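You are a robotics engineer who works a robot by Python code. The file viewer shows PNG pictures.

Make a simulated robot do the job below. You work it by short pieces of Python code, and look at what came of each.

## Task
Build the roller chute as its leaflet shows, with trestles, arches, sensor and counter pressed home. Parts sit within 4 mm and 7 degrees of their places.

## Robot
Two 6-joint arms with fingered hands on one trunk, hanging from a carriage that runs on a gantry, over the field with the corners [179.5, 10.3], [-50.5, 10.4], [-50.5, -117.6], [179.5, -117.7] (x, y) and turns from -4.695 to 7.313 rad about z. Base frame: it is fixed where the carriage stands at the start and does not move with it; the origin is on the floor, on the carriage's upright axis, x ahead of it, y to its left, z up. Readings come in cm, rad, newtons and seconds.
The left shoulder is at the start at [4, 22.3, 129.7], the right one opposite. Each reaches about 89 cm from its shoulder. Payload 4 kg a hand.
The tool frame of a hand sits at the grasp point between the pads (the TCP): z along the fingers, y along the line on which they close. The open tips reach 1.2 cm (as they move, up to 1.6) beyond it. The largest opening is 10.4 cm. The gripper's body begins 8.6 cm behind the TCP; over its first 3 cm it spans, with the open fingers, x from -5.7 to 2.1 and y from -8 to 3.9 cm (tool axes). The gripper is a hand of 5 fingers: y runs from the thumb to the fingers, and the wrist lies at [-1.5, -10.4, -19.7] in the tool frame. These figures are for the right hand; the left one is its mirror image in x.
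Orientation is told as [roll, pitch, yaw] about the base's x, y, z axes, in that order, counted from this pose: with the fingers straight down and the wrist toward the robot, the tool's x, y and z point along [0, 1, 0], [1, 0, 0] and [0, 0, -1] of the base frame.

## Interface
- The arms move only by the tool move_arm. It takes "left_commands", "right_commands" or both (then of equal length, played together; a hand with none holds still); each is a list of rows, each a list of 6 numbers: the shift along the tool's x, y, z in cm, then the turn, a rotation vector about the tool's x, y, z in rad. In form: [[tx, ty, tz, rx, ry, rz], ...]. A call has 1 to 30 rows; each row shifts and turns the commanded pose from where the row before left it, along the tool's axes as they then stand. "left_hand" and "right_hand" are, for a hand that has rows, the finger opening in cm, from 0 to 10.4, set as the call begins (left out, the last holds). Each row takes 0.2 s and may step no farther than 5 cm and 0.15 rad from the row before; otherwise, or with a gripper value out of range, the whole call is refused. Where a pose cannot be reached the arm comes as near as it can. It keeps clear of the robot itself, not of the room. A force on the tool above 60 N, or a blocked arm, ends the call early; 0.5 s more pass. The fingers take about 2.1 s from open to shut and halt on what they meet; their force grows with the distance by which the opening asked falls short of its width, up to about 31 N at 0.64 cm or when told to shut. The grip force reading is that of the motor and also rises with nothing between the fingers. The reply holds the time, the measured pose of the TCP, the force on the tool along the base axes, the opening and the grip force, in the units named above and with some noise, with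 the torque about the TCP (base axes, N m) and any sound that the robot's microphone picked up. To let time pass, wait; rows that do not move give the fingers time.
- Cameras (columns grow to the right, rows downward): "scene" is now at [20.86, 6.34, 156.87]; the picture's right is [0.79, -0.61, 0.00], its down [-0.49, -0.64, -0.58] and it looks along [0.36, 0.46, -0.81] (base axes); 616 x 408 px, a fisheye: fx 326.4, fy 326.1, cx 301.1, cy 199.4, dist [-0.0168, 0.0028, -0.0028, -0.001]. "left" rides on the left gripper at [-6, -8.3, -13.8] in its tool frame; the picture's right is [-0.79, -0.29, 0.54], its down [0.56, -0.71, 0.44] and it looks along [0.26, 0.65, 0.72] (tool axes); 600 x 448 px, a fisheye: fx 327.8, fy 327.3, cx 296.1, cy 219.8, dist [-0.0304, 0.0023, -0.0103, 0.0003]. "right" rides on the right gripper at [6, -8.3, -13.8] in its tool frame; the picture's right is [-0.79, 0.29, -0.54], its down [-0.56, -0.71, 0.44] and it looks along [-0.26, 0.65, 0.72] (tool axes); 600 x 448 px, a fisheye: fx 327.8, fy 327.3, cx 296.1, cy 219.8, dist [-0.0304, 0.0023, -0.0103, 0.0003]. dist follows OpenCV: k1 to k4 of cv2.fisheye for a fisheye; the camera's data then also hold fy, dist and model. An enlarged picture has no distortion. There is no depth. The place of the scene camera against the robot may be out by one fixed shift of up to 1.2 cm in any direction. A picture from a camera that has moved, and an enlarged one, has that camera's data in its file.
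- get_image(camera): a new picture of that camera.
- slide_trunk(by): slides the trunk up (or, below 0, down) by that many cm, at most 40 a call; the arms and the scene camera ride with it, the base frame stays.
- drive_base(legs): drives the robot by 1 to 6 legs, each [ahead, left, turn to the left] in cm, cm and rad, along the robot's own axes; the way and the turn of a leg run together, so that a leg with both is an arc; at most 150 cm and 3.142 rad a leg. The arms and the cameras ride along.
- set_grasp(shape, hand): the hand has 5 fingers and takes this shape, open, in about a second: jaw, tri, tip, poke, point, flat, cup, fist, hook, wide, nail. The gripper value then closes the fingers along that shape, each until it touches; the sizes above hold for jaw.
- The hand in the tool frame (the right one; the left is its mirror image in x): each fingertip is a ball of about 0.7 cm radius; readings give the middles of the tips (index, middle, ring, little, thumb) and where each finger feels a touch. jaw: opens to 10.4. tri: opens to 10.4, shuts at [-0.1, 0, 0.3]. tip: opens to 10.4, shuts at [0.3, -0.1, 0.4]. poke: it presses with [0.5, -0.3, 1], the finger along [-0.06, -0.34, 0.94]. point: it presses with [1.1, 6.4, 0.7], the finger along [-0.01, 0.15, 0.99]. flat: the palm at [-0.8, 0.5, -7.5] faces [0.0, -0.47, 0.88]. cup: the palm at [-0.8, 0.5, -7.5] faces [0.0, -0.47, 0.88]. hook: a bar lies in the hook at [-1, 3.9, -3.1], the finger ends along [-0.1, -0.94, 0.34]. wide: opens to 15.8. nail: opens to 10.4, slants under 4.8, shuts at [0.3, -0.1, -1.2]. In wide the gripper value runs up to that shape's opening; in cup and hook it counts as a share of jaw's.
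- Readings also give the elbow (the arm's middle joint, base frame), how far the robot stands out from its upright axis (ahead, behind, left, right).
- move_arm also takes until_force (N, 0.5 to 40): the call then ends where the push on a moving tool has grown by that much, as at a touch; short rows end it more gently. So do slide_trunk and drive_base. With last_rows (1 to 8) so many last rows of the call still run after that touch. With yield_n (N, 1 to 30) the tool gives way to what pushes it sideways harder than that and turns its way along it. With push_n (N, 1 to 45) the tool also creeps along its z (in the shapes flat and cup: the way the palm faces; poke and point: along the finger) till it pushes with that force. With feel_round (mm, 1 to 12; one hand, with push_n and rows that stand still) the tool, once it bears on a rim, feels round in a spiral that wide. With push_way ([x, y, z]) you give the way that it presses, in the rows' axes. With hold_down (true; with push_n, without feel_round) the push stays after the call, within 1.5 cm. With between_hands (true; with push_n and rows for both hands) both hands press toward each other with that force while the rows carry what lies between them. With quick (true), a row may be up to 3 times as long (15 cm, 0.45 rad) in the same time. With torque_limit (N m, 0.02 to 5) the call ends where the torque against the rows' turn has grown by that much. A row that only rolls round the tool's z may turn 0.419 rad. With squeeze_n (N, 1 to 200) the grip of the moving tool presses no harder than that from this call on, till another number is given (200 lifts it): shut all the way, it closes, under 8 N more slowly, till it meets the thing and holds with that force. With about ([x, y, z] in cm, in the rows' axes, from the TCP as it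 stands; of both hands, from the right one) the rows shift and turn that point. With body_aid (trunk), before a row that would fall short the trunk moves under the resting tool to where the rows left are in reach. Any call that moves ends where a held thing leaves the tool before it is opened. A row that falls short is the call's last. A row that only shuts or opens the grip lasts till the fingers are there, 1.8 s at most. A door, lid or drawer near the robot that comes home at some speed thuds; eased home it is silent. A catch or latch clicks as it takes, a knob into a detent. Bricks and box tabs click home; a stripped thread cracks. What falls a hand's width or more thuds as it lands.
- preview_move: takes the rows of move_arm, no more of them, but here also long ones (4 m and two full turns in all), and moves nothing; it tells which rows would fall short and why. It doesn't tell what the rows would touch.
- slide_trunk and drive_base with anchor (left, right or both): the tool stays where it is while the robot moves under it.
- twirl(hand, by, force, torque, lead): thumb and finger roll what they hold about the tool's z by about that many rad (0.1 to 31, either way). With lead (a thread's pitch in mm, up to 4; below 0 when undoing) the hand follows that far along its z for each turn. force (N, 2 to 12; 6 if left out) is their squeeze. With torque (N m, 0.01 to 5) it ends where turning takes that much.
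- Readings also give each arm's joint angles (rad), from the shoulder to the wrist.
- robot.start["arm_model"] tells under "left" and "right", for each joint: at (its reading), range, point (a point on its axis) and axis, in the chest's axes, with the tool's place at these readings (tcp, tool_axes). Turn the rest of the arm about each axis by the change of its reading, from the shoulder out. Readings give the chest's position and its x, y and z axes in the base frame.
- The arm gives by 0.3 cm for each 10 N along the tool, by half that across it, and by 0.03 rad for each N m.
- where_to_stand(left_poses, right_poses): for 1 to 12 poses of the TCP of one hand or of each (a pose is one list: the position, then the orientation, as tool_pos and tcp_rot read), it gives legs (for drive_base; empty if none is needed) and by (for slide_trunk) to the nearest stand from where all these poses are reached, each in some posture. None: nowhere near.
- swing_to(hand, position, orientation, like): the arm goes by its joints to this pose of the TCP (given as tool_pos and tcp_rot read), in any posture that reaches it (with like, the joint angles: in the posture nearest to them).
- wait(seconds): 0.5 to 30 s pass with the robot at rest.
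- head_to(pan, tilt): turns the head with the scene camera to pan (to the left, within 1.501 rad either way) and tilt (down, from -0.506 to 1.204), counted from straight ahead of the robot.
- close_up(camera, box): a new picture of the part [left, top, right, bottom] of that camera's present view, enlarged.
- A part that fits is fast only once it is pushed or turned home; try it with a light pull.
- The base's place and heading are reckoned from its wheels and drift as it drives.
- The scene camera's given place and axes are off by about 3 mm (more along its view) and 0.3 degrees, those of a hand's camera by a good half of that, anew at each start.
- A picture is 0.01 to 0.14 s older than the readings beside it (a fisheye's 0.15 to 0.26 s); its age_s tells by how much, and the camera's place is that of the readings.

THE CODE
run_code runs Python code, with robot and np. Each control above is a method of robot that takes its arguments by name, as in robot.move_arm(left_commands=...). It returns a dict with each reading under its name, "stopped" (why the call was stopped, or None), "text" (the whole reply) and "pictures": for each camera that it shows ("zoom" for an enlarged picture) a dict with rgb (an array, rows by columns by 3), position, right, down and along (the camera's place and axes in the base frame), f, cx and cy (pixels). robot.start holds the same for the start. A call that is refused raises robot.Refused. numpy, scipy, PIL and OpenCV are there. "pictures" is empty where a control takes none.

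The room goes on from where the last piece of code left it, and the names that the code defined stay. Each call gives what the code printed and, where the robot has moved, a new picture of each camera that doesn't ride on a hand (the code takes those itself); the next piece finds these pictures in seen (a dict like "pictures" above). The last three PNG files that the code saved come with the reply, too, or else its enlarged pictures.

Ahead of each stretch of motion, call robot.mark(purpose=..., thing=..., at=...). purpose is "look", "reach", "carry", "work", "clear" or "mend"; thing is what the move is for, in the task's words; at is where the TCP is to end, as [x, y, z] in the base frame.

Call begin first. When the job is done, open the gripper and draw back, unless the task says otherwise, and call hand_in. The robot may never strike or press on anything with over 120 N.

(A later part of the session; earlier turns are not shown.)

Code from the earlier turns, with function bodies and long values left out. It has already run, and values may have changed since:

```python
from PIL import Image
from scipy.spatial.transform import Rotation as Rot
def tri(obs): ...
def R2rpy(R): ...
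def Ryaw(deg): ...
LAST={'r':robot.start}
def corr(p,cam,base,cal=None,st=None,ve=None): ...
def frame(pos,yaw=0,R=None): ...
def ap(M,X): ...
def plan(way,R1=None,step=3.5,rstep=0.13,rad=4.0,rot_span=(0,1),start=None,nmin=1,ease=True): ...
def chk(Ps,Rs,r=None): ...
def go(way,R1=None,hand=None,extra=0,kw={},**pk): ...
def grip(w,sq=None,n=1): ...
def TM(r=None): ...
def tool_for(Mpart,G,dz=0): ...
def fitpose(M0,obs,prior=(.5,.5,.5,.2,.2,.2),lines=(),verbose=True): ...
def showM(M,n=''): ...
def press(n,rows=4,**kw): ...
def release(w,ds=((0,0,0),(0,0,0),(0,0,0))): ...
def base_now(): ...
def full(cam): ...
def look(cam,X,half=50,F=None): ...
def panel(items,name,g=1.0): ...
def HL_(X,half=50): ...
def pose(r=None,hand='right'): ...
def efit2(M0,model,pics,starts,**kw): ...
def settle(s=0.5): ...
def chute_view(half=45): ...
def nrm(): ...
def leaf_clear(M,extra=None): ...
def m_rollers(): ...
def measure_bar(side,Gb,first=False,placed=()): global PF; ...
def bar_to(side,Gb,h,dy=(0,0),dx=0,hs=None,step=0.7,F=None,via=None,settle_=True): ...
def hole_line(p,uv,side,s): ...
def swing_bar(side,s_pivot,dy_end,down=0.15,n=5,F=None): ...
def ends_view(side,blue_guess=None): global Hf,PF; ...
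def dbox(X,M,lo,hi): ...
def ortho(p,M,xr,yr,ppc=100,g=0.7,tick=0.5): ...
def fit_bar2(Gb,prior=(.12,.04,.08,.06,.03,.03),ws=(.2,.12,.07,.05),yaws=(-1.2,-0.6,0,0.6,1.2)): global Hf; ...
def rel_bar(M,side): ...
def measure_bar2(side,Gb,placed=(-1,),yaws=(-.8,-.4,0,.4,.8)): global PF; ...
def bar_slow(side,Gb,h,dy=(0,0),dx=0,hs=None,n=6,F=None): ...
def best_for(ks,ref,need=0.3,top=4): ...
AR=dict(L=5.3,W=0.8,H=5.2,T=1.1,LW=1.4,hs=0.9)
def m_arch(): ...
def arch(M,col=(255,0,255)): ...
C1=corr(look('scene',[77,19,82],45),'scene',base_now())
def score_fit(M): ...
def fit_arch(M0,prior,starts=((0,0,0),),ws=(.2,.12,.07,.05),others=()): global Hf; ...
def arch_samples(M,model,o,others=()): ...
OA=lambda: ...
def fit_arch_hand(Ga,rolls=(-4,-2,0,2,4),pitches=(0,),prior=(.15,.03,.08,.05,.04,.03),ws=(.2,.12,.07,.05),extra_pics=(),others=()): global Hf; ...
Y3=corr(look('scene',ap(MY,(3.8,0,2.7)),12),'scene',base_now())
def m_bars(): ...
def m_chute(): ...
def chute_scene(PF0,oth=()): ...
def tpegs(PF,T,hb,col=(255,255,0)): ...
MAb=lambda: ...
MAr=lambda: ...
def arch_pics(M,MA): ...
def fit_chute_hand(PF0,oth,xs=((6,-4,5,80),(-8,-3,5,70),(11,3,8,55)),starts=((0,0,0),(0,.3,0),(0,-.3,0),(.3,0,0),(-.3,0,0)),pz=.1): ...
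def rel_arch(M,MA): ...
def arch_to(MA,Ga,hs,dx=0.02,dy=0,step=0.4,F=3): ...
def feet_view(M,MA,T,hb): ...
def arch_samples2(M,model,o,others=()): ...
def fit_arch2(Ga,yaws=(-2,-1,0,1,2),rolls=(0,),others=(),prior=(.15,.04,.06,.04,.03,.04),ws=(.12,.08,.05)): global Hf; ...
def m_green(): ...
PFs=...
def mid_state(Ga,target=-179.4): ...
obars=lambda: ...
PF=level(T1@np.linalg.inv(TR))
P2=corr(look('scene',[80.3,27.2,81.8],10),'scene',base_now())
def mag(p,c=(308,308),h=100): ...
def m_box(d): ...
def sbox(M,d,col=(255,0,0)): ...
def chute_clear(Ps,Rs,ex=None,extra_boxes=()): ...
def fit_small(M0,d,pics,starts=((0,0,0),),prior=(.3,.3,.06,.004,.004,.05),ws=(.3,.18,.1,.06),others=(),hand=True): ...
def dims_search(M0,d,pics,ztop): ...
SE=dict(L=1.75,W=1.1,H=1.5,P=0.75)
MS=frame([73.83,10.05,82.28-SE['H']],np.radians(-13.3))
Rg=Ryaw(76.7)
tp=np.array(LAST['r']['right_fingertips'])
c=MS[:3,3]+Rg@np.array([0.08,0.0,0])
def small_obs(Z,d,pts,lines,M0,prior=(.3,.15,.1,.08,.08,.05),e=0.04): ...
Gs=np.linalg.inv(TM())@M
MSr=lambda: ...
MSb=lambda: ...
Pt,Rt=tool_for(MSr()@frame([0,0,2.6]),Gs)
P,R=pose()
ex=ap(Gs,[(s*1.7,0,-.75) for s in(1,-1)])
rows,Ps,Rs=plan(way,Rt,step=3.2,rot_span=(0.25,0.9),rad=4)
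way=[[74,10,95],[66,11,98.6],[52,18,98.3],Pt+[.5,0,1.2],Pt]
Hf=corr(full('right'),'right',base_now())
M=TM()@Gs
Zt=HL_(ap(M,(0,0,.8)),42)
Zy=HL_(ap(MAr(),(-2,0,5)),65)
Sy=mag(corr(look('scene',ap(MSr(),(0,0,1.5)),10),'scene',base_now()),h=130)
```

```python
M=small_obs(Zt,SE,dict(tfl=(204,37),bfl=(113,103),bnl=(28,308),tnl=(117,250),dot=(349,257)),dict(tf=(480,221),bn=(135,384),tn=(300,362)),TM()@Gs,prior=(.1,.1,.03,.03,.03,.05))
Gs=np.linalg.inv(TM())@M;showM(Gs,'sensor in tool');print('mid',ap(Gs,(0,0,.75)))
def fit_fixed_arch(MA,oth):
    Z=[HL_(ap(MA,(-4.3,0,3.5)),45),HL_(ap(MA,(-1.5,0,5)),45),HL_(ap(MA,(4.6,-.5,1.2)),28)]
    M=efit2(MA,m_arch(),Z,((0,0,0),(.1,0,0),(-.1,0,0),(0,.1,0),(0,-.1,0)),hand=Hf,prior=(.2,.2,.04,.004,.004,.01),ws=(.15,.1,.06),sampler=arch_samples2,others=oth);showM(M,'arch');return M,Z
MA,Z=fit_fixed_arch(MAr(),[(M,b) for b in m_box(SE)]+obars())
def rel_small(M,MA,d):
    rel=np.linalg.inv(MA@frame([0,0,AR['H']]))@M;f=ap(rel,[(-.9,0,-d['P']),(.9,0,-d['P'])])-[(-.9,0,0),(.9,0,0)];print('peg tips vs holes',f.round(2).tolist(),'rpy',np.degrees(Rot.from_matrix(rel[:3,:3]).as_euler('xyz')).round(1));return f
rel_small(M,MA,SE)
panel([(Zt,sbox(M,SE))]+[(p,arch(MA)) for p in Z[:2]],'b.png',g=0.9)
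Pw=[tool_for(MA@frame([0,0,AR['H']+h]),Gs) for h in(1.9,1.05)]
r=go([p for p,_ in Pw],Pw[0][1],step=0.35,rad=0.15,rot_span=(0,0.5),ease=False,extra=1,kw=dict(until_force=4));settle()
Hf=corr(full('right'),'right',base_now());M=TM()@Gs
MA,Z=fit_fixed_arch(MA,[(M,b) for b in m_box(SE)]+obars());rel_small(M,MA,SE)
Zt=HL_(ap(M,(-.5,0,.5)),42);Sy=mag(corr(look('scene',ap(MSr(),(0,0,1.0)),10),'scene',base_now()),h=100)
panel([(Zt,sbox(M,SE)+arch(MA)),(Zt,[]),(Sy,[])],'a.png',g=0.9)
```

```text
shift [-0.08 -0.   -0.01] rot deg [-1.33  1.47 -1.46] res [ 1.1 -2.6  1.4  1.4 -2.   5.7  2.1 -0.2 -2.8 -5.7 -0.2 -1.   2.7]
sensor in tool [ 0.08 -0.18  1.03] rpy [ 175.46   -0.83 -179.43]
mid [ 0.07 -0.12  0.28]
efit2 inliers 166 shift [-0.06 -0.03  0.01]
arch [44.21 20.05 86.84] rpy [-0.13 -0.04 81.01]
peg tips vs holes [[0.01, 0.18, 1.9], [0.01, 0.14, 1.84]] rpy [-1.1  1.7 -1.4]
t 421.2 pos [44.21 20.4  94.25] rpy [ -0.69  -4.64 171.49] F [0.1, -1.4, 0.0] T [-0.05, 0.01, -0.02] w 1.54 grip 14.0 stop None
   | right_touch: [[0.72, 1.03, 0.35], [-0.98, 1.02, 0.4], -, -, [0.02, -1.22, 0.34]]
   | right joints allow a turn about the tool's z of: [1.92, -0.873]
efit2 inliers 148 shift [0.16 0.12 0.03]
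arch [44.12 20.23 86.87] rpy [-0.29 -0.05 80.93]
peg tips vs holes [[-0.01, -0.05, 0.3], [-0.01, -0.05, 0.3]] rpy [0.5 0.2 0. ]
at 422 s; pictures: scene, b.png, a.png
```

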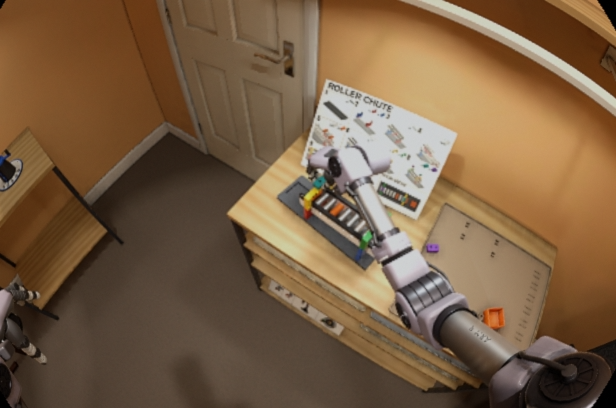

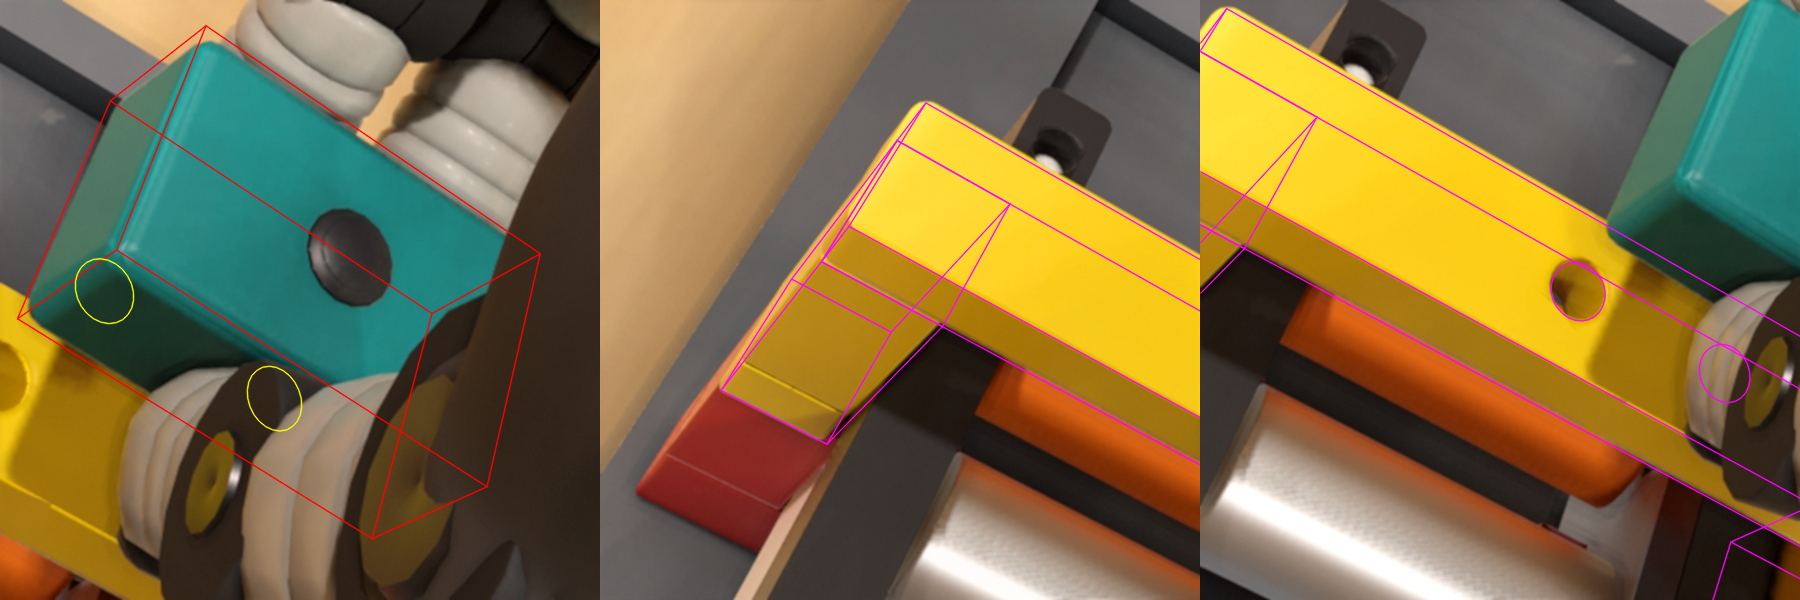

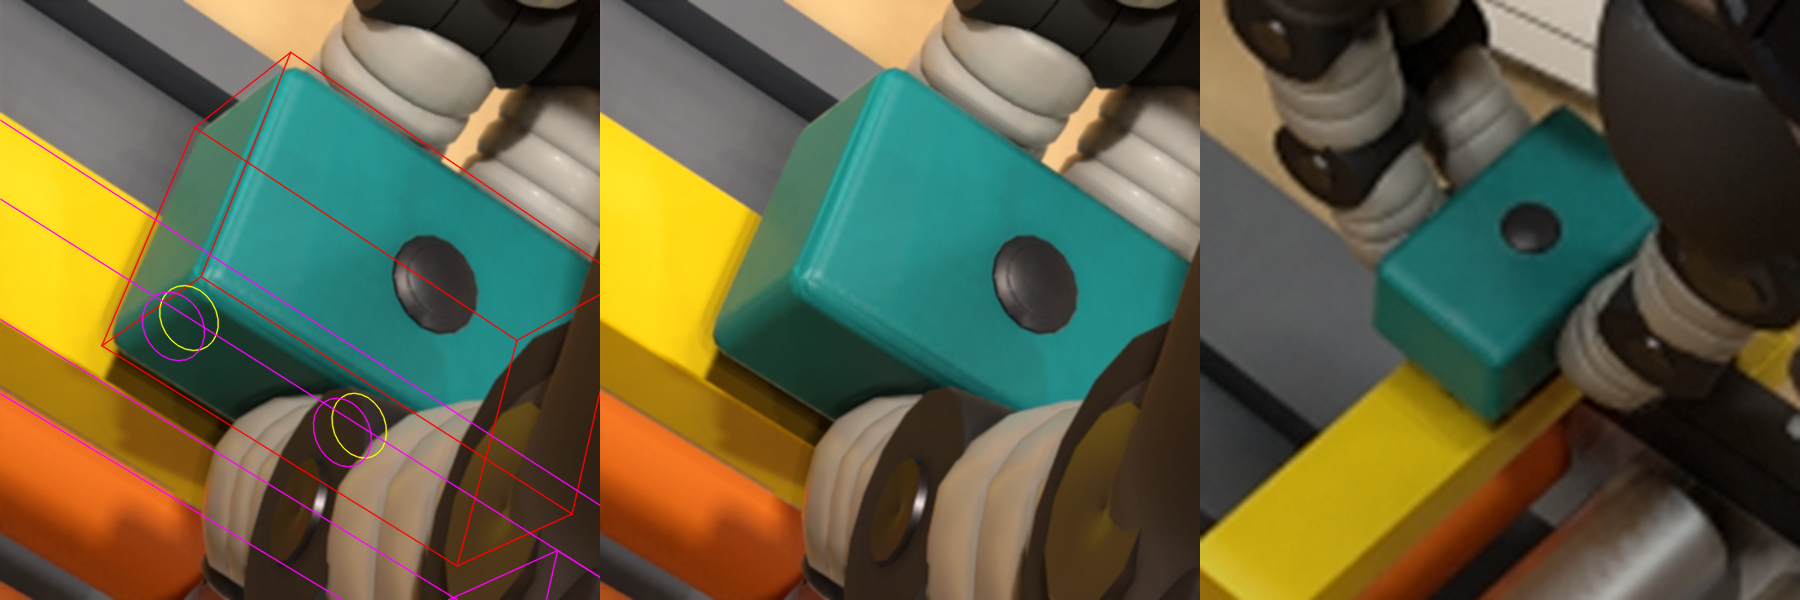

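```python
robot.mark(purpose='work',thing='teal sensor',at=[44.2,20.3,93.2])
z0=pose()[0][2]
r=press(16,rows=4,feel_round=2);settle();print(z0,pose()[0],LAST['r']['right_mean force'])
Hf=corr(full('right'),'right',base_now());M=TM()@Gs
MA,Z=fit_fixed_arch(MA,[(M,b) for b in m_box(SE)]+obars());rel_small(M,MA,SE)
Zt=HL_(ap(M,(-.5,0,.5)),42);Sy=mag(corr(look('scene',ap(MSr(),(0,0,1.0)),10),'scene',base_now()),h=100)
panel([(Zt,sbox(M,SE)+arch(MA)),(Zt,[]),(Sy,[])],'a.png',g=0.9)
```

```text
t 425.6 pos [44.08 20.04 93.33] rpy [ -0.34  -3.15 171.49] F [0.8, 0.8, 3.9] T [0.05, -0.05, 0.0] w 1.61 grip 14.1 stop stopped in row 4 (right hand): it sank and bears again, or is held from two sides; the commanded pose is now the measured one
   | right_mean force: [1.77, -1.2, 6.11]
   | right_touch: [[0.67, 0.92, 0.41], [-1.04, 0.89, 0.43], -, -, [-0.01, -1.28, 0.3]]
   | right joints allow a turn about the tool's z of: [1.92, -0.698]
   | the right tool went since the first touch: [0.0, -0.14, -0.73]
   | heard: snap
   | stopped in row 4 (right hand): it sank and bears again, or is held from two sides; the commanded pose is now the measured one
94.35418525519745 [44.15 20.18 93.46] [0.25, 0.34, 3.0]
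efit2 inliers 131 shift [ 0.02 -0.16  0.01]
arch [44.28 20.22 86.88] rpy [-0.42 -0.1  80.91]
peg tips vs holes [[-0.13, -0.05, -0.6], [-0.13, -0.05, -0.61]] rpy [-1.1  0.5  0.1]
at 426 s; pictures: scene, a.png
```

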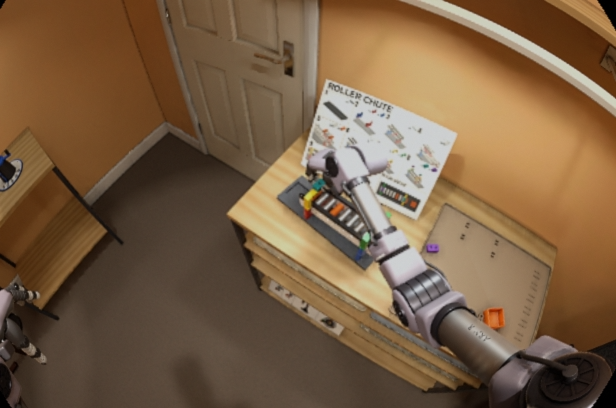

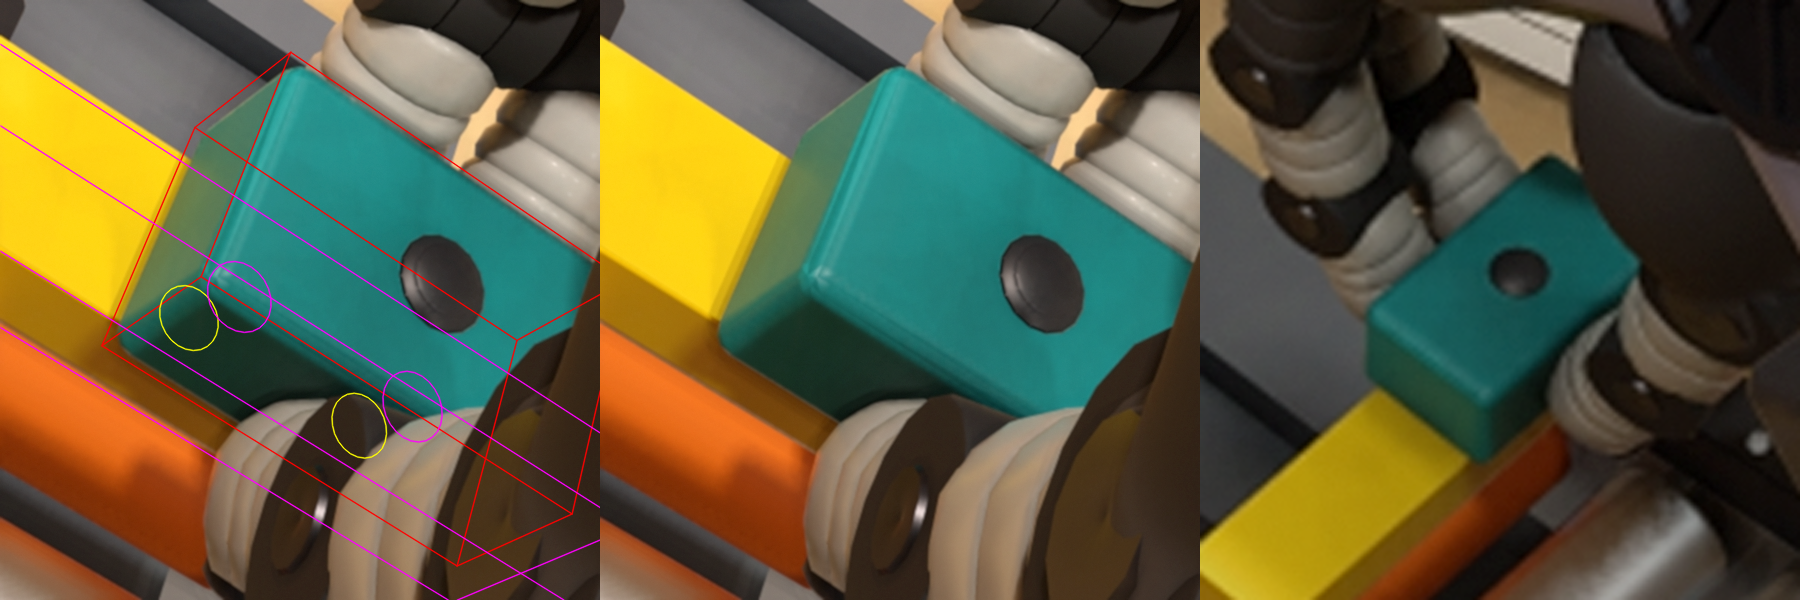

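```python
P2m=mag(corr(look('scene',[80.3,27.2,81.8],10),'scene',base_now()),h=120)
CO=dict(L=1.9,W=1.2,H=1.6,P=0.75,ds=0.85)
P1m=mag(C1,(410,155),100)
im=[ortho(p,frame([0,0,z]),(75,84),(23,32),ppc=65,g=0.8) for p,z in((P2m,82.65),(P1m,82.65),(P2m,81.5))]
Image.fromarray(np.hstack(im)).save('a.png')
Pc=mag(P2)
print(tri([(Pc,269,280),(C1,397,151)]),tri([(Pc,396,292),(C1,431,145)]))
```

```text
(array([79.73, 26.37, 83.59]), array([0.06, 0.06])) (array([81.13, 27.09, 83.61]), array([0.03, 0.03]))
at 426 s; pictures: a.png
```

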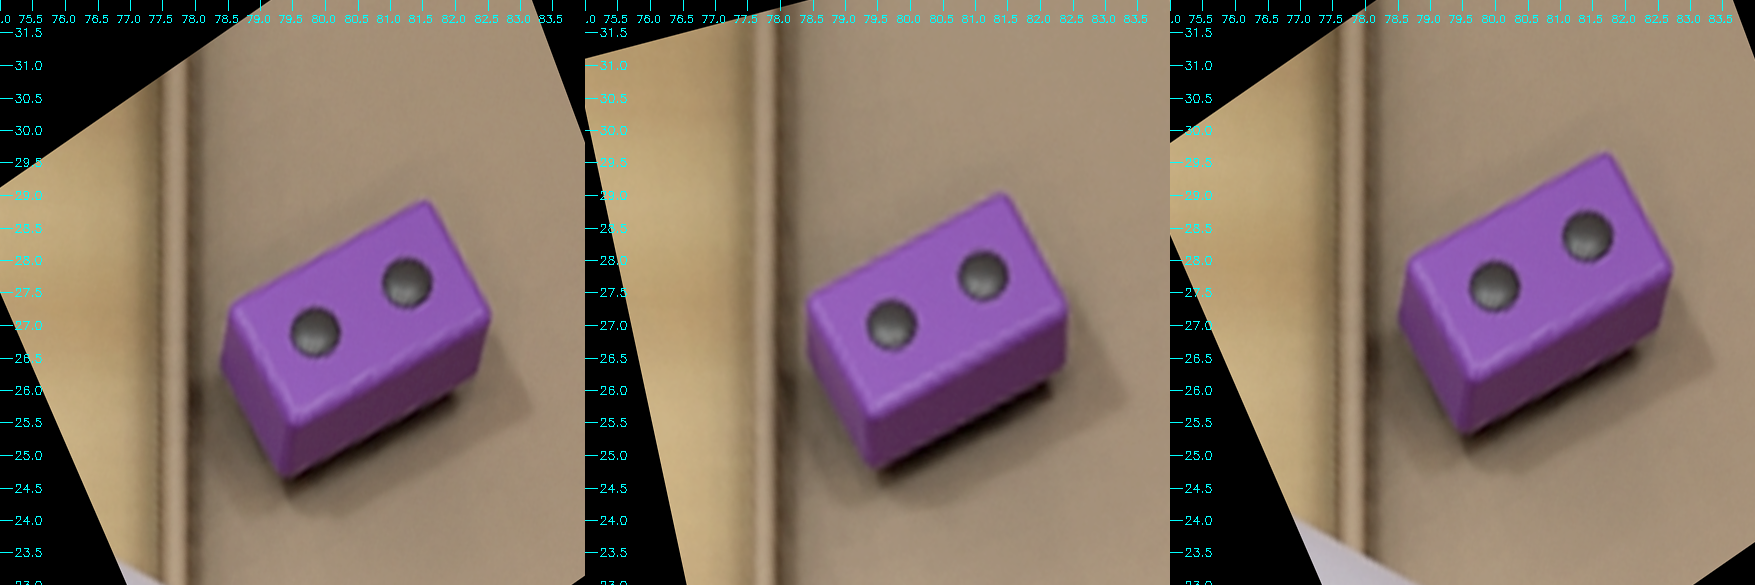

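```python
CO=dict(L=1.75,W=1.1,H=1.5,P=0.75,ds=0.8)
MC=frame([80.45,27.3,82.6-CO['H']],np.radians(28));Rg=Ryaw(118)
P,R=pose();T_=np.r_[(MC[:3,3]+Rg@[-0.25,0,0])[:2],85.2]
way=[P+[0,0,3.6],[58,21,98.0],[70,24,97.3],T_+[-1,-.3,5],T_]
rows,Ps,Rs=plan(way,Rg,step=3.3,rot_span=(0.1,0.8),rad=3.5);print(len(rows),chk(Ps,Rs),np.array(chute_clear(Ps,Rs)),min(leaf_clear(frame(p,R=R_)) for p,R_ in zip(Ps,Rs)))
assert min(chute_clear(Ps,Rs)[3:])>1.5 and min(leaf_clear(frame(p,R=R_)) for p,R_ in zip(Ps,Rs))>4
robot.mark(purpose='clear',thing='teal sensor',at=(P+[0,0,3.6]).tolist())
r=release(3.15)
robot.mark(purpose='reach',thing='purple counter',at=[T_[0],T_[1],82.35])
r=go(way,Rg,step=3.3,rot_span=(0.1,0.8),rad=3.5);settle()
Hf=corr(full('right'),'right',base_now());Zt=HL_(ap(MC,(0,0,1)),38)
print(pose()[0],LAST['r']['right_fingertips'])
panel([(Zt,sbox(MC,CO)),(Zt,[]),chute_view(55)],'a.png',g=0.8)
```

```text
16 {'margin': np.float64(0.57), 'err': np.float64(0.01), 'dq': np.float64(0.16), 'q': array([-0.39,  0.7 ,  0.  ,  1.64,  0.13, -0.78,  0.98])} [ 2.7  4.   4.4  5.9  4.6  3.7  2.4  2.4  2.5  3.5  5.9  7.8 10.  11.5 12.2 12.2] 6.931599813408497
t 427.9 pos [44.13 20.01 93.22] rpy [ -0.29  -2.86 171.49] F [0.0, -0.3, 0.1] T [0.05, 0.02, 0.0] w 3.17 grip 0.0 stop None
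   | right_mean force: [0.18, 0.26, 1.08]
   | right joints allow a turn about the tool's z of: [1.92, -0.698]
t 431.5 pos [80.81 27.38 85.25] rpy [  0.29   0.34 118.2 ] F [0.3, 1.2, 1.0] T [-0.02, 0.01, 0.0] w 3.17 grip 0.2 stop None
   | right joints allow a turn about the tool's z of: [2.793, -3.142]
[80.81 27.34 85.13] [[0.77, 2.29, 0.45], [-1.01, 2.31, 0.41], [-2.66, -0.67, -5.56], [-4.2, -1.0, -6.22], [-0.04, -2.38, 0.29]]
at 432 s; pictures: scene, a.png
```

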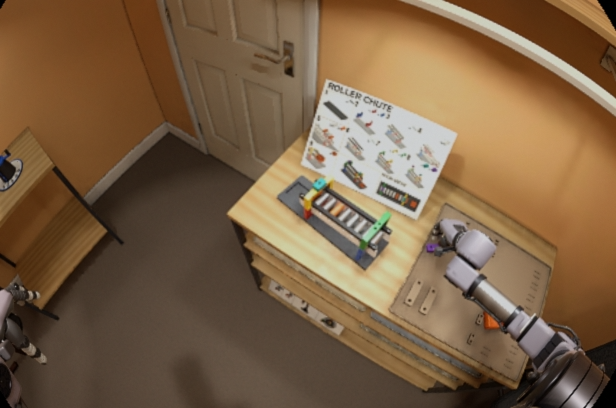

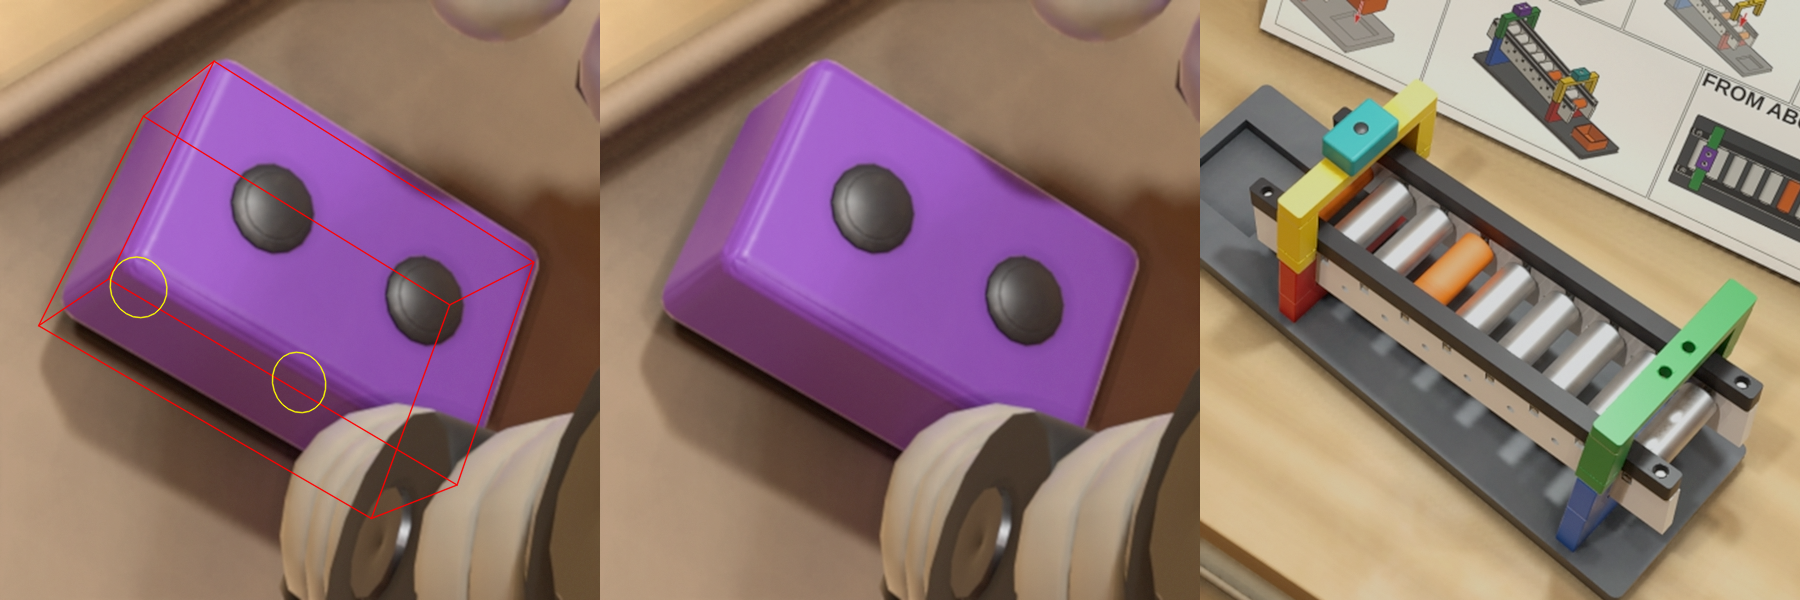

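```python
MC=small_obs(Zt,CO,dict(tfl=(221,55),bfl=(153,110),bnl=(60,301),tnl=(134,259),d1=(272,208),d2=(424,300)),dict(tf=(450,196),bn=(250,421)),MC,prior=(.3,.3,.02,.003,.003,.05));showM(MC)
yw=np.degrees(np.arctan2(MC[1,0],MC[0,0]));Rg=Ryaw(yw+90)
c=MC[:3,3]+Rg@np.array([-0.2,0.03,0])
r=go([[c[0],c[1],83.9],[c[0],c[1],82.3]],Rg,step=0.9,rad=0.4,rot_span=(0,0.4),ease=False,extra=1,kw=dict(until_force=4))
r=grip(0,sq=14);settle()
Gc=np.linalg.inv(TM())@MC;showM(Gc,'expected in tool')
robot.mark(purpose='carry',thing='purple counter',at=[63.6,17.0,95.4])
Gc=frame([Gc[0,3],-0.1,Gc[2,3]],R=Rot.from_euler('xyz',[177,0,180],degrees=True).as_matrix())
Sg=[corr(look('scene',ap(PF,(x,0,8)),22),'scene',base_now()) for x in(9,)]
Pt,Rt=tool_for(MSb()@frame([0,0,2.6]),Gc);print(Pt,np.degrees(R2rpy(Rt)))
P,R=pose();way=[P+[0,0,6],[75,22.5,96.5],Pt+[3,0.8,1.6],Pt]
ex=ap(Gc,[(s*1.7,0,-.75) for s in(1,-1)])
rows,Ps,Rs=plan(way,Rt,step=3.0,rot_span=(0.25,0.9),rad=3);print(len(rows),chk(Ps,Rs),np.array(chute_clear(Ps,Rs,ex)),min(leaf_clear(frame(p,R=R_)) for p,R_ in zip(Ps,Rs)))
Hf=corr(full('right'),'right',base_now());M=TM()@Gc;Zt=HL_(ap(M,(0,0,.8)),42)
panel([(Zt,sbox(M,CO)),(Zt,[])],'a.png',g=0.8)
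```

```text
shift [0.05 0.17 0.  ] rot deg [-0.39  0.11  0.05] res [ 4.2  0.   4.3 -1.7 -0.2  5.6 -5.5  2.5 -0.9 -1.  -1.5 -0.3  0.4 -2.1]
 [80.41 27.47 81.1 ] rpy [-0.39  0.11 28.05]
t 433.5 pos [80.37 27.72 82.37] rpy [ -0.29  -0.23 117.74] F [-0.3, -0.1, -0.6] T [-0.02, 0.01, 0.0] w 3.17 grip 0.0 stop None
   | right joints allow a turn about the tool's z of: [2.618, -2.094]
t 434.6 pos [80.39 27.72 82.38] rpy [ -0.29  -0.23 117.74] F [0.1, 0.1, 0.2] T [-0.01, -0.04, 0.0] w 1.74 grip 13.9 stop None
   | right_mean force: [0.23, 0.16, 0.17]
   | right_touch: [[0.67, 1.0, 0.41], [-0.93, 0.94, 0.33], -, -, [-0.01, -1.2, 0.36]]
   | right joints allow a turn about the tool's z of: [2.618, -2.094]
tips [[0.68, 1.44, 0.31], [-1.08, 1.34, 0.39], [-2.68, -0.73, -5.77], [-4.2, -1.05, -6.32], [0.0, -1.83, 0.32]]
expected in tool [-0.05 -0.09  1.3 ] rpy [179.4   -0.3  179.62]
[63.46 17.05 98.19] [  0.    -3.   171.12]
13 {'margin': np.float64(0.44), 'err': np.float64(0.0), 'dq': np.float64(0.23), 'q': array([-0.09,  0.65,  0.  ,  2.  ,  0.71, -1.12, -0.05])} [11.1 12.  11.4 10.1  8.   6.5  5.1  4.4  3.7  3.9  3.3  2.3  1.8] 6.026862299120725
at 435 s; pictures: scene, a.png
```

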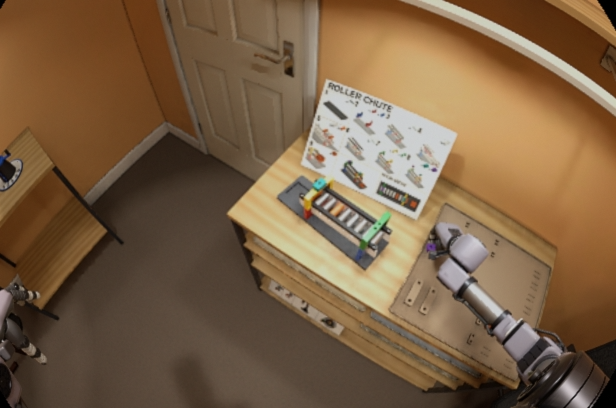

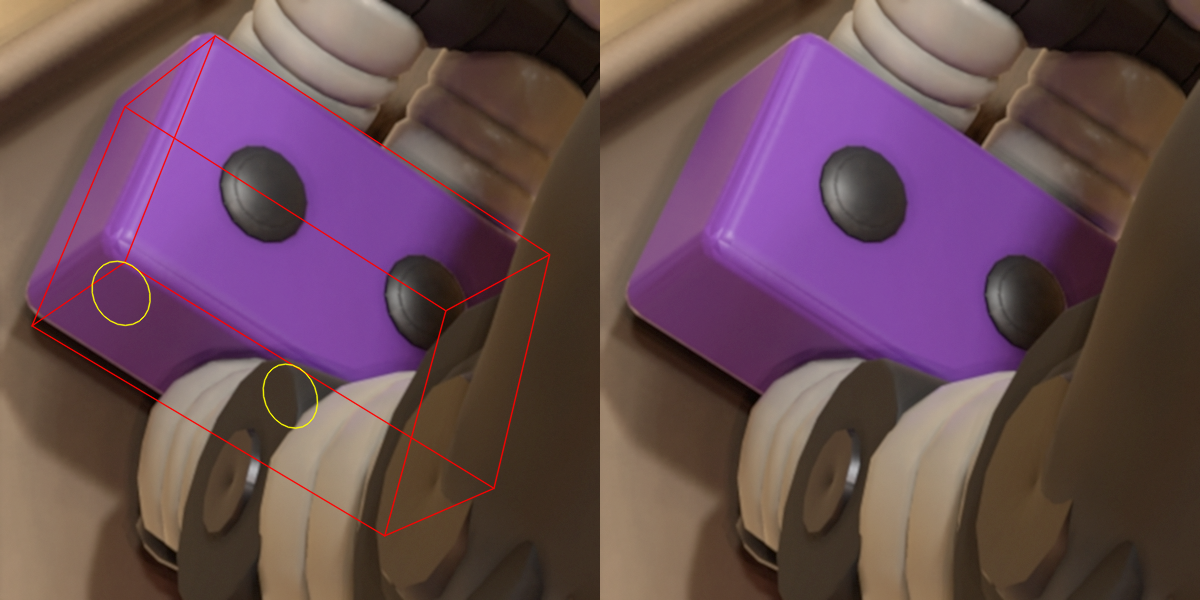

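```python
Gc[0,3]+=0.15
Pt,Rt=tool_for(MSb()@frame([0,0,2.6]),Gc);way=[P+[0,0,6],[75,22.5,96.7],Pt+[3,0.8,1.6],Pt]
r=go(way,Rt,step=3.0,rot_span=(0.25,0.9),rad=3);settle()
Hf=corr(full('right'),'right',base_now());M=TM()@Gc
MA,Z=fit_fixed_arch(MAb(),[(M,b) for b in m_box(CO)]+obars())
Zt=HL_(ap(M,(0,0,.8)),42)
Sy=mag(corr(look('scene',ap(MSb(),(0,0,1.5)),10),'scene',base_now()),h=130)
panel([(Zt,sbox(M,CO)),(Z[1],arch(MA)),(Z[0],arch(MA))],'a.png',g=0.9)
panel([(Zt,[]),(Sy,arch(MA)+sbox(M,CO))],'b.png',g=0.9)
```

```text
t 438.2 pos [63.68 17.24 98.26] rpy [  0.06  -3.32 171.37] F [-0.6, 0.2, -0.5] T [-0.02, -0.03, 0.0] w 1.62 grip 14.3 stop None
   | right_touch: [[0.64, 0.99, 0.44], [-0.99, 0.98, 0.4], -, -, [0.0, -1.18, 0.31]]
   | right joints allow a turn about the tool's z of: [2.269, -1.571]
efit2 inliers 172 shift [0.16 0.06 0.05]
arch [63.47 17.26 88.93] rpy [-0.32  0.01 80.95]
at 439 s; pictures: scene, a.png, b.png
```

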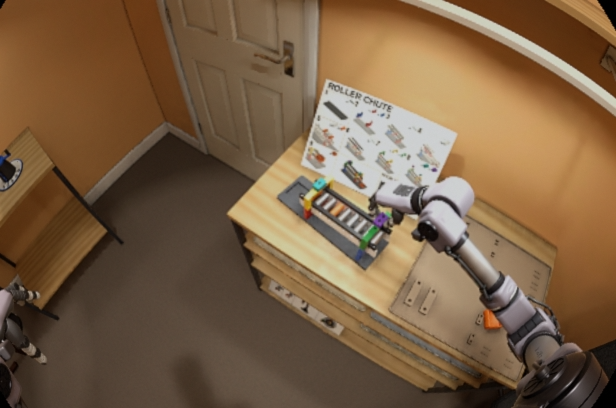

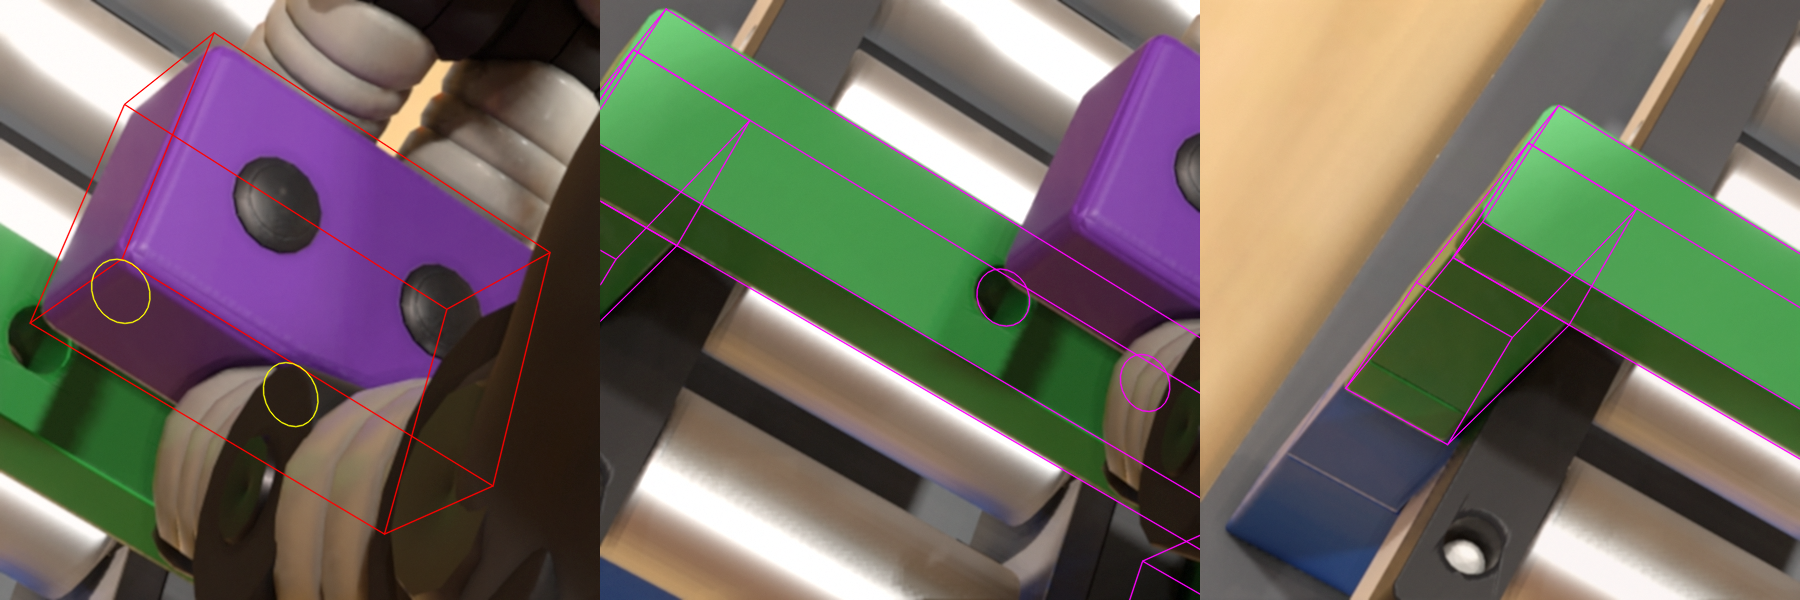

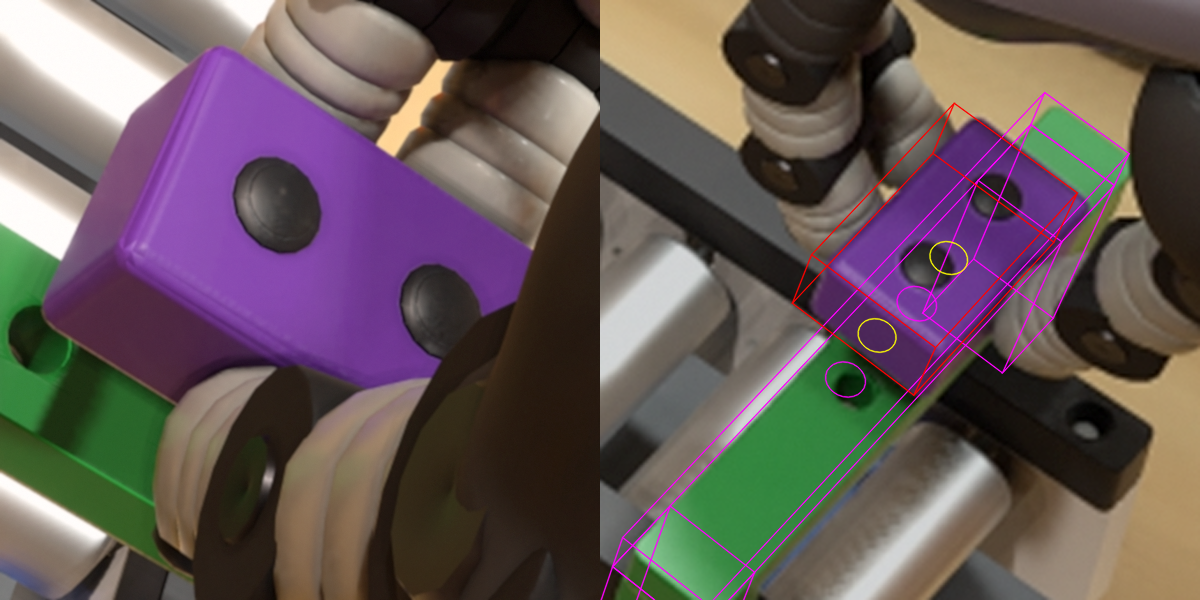

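```python
M=small_obs(Zt,CO,dict(tfl=(215,41),bfl=(125,110),bnl=(40,315),tnl=(128,251),d1=(277,205),d2=(441,312)),dict(tf=(480,213),bn=(150,388),tn=(300,358)),TM()@Gc,prior=(.15,.1,.05,.04,.04,.05))
Gc=np.linalg.inv(TM())@M;showM(Gc,'counter in tool');print('mid',ap(Gc,(0,0,.75)));rel_small(M,MA,CO)
Pw=[tool_for(MA@frame([-0.02,-0.02,AR['H']+h]),Gc) for h in(1.9,1.05)]
r=go([p for p,_ in Pw],Pw[0][1],step=0.35,rad=0.15,rot_span=(0,0.5),ease=False,extra=1,kw=dict(until_force=4));settle()
Hf=corr(full('right'),'right',base_now());M=TM()@Gc
MA,Z=fit_fixed_arch(MA,[(M,b) for b in m_box(CO)]+obars());rel_small(M,MA,CO)
Zt=HL_(ap(M,(-.5,0,.5)),42);Sy=mag(corr(look('scene',ap(MSb(),(0,0,1.0)),10),'scene',base_now()),h=100)
panel([(Zt,sbox(M,CO)+arch(MA)),(Zt,[]),(Sy,[])],'a.png',g=0.9)
```

```text
shift [-0.03 -0.11  0.13] rot deg [-1.91  0.03 -0.74] res [ 1.5 -1.8  3.5  0.9 -0.5  3.5  1.7  1.1 -1.3 -4.8 -3.2 -6.1  1.6 -0.8  1.3]
counter in tool [ 0.12 -0.2   1.16] rpy [ 175.09    0.02 -179.26]
mid [ 0.12 -0.14  0.41]
peg tips vs holes [[-0.11, -0.35, 1.94], [-0.11, -0.36, 1.94]] rpy [-1.3  0.1 -0.3]
t 440.2 pos [63.46 17.39 96.57] rpy [  0.06  -4.07 171.43] F [-0.1, -0.7, 0.2] T [-0.01, 0.02, 0.01] w 1.62 grip 13.7 stop None
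   | right_touch: [[0.62, 1.02, 0.38], [-1.05, 0.99, 0.37], -, -, [-0.04, -1.25, 0.26]]
   | right joints allow a turn about the tool's z of: [2.269, -1.571]
efit2 inliers 147 shift [ 0.04 -0.04  0.01]
arch [63.52 17.29 88.95] rpy [-0.24  0.13 80.9 ]
peg tips vs holes [[-0.06, -0.03, 0.16], [-0.06, -0.04, 0.16]] rpy [-0.5 -0.2 -0.3]
at 441 s; pictures: scene, a.png
```

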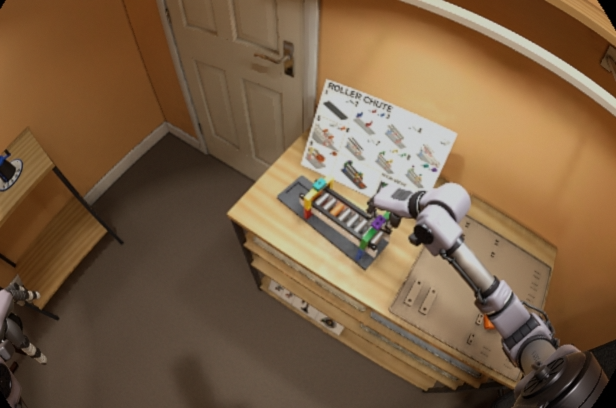

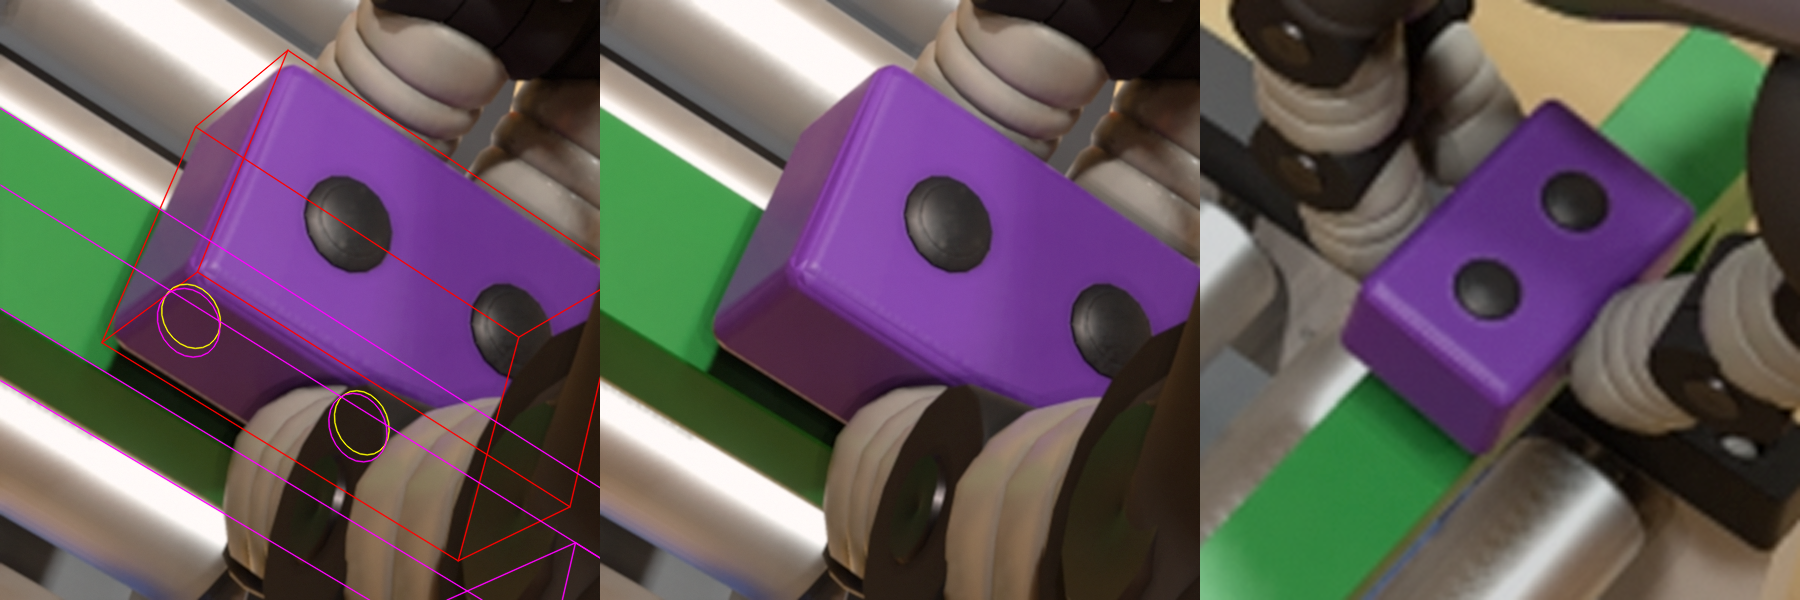

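```python
robot.mark(purpose='work',thing='purple counter',at=[63.5,17.3,95.6])
z0=pose()[0][2]
r=press(16,rows=4,feel_round=2);settle();print(z0,pose()[0],LAST['r']['right_mean force'])
Hf=corr(full('right'),'right',base_now());M=TM()@Gc
MA,Z=fit_fixed_arch(MA,[(M,b) for b in m_box(CO)]+obars());rel_small(M,MA,CO)
Zt=HL_(ap(M,(-.5,0,.5)),42);Sy=mag(corr(look('scene',ap(MSb(),(0,0,1.0)),10),'scene',base_now()),h=100)
panel([(Zt,sbox(M,CO)+arch(MA)),(Zt,[]),(Sy,[])],'a.png',g=0.9)
```

```text
t 444.8 pos [63.44 17.32 95.66] rpy [ -0.29  -2.92 172.  ] F [1.0, 0.0, 3.0] T [0.0, -0.05, 0.0] w 1.67 grip 13.5 stop stopped in row 4 (right hand): it sank and bears again, or is held from two sides; the commanded pose is now the measured one
   | right_mean force: [2.02, -1.17, 6.0]
   | right_touch: [[0.63, 0.94, 0.39], [-1.01, 0.93, 0.48], -, -, [0.04, -1.23, 0.32]]
   | right joints allow a turn about the tool's z of: [2.443, -1.571]
   | the right tool went since the first touch: [0.01, -0.07, -0.71]
   | heard: snap
   | stopped in row 4 (right hand): it sank and bears again, or is held from two sides; the commanded pose is now the measured one
96.43087071304794 [63.33 17.3  95.71] [0.5, 0.81, 2.02]
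efit2 inliers 132 shift [-0.01  0.08  0.04]
arch [63.43 17.29 88.99] rpy [-0.38  0.09 80.83]
peg tips vs holes [[-0.12, -0.1, -0.6], [-0.12, -0.09, -0.59]] rpy [-1.5 -0.4  0.4]
at 445 s; pictures: scene, a.png
```

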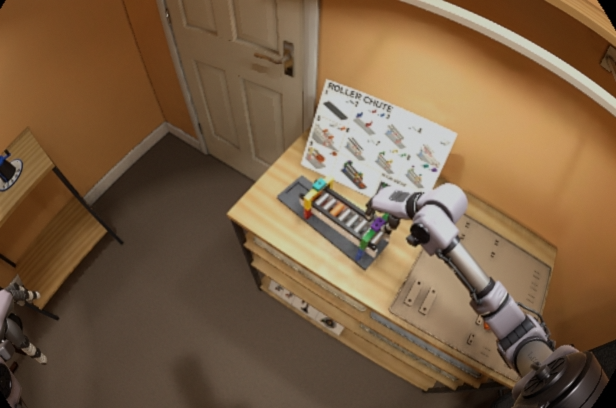

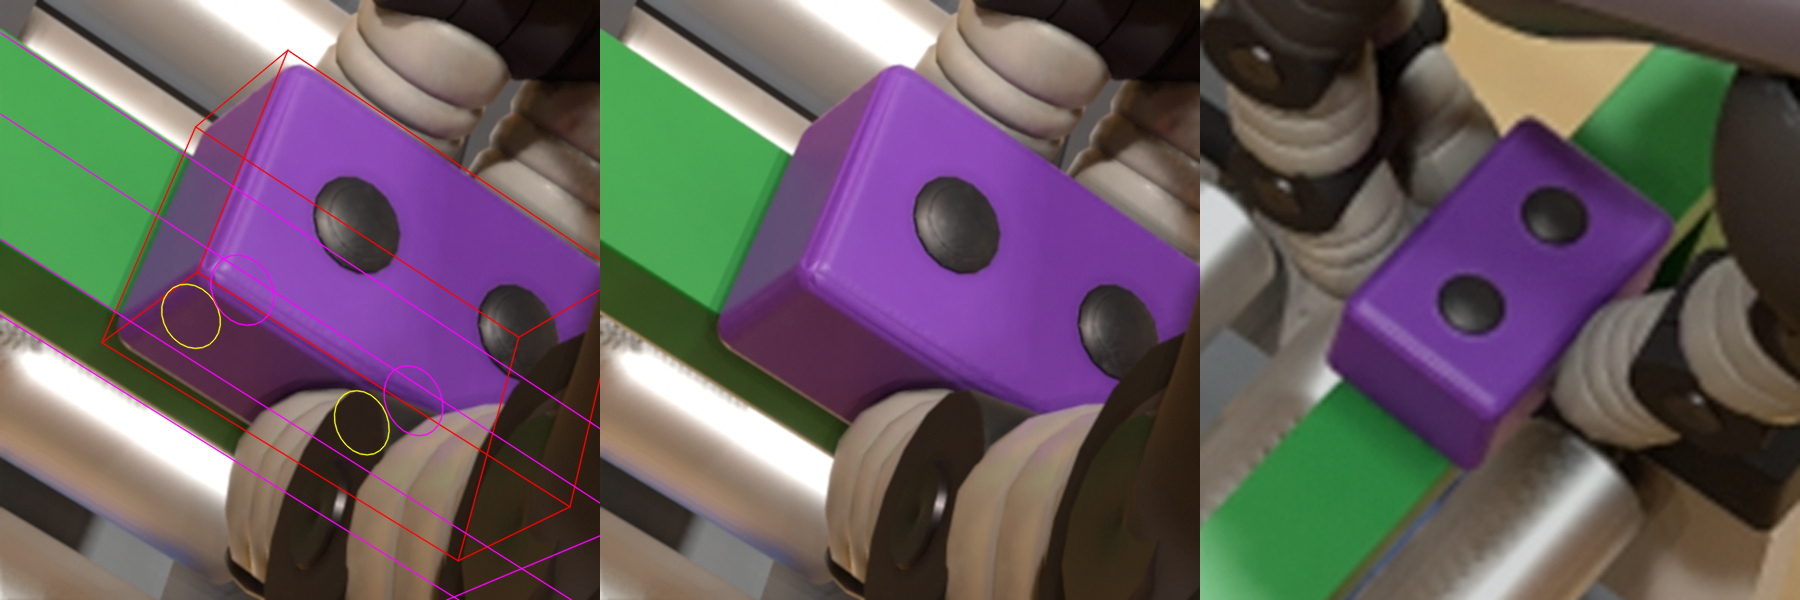

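```python
Yb=mag(Y3,(500,432),115)
Pk=mag(corr(look('scene',ap(PF,(-17.85,0,0)),12),'scene',base_now()),h=150)
B2=corr(look('scene',[106.2,18,82],12),'scene',base_now())
im1=ortho(Y3,frame([0,0,83.5]),(101,111.5),(12.5,23),ppc=57,g=0.8,tick=1)
im2=ortho(Pk,PFs,(-23,-12.5),(-5.25,5.25),ppc=57,g=0.6,tick=1)
Image.fromarray(np.hstack([im1[:598],im2[:598]])).save('a.png')
panel([(Yb,[]),(Pk,[]),(B2,[])],'b.png',g=0.8)
```

```text
at 445 s; pictures: a.png, b.png
```

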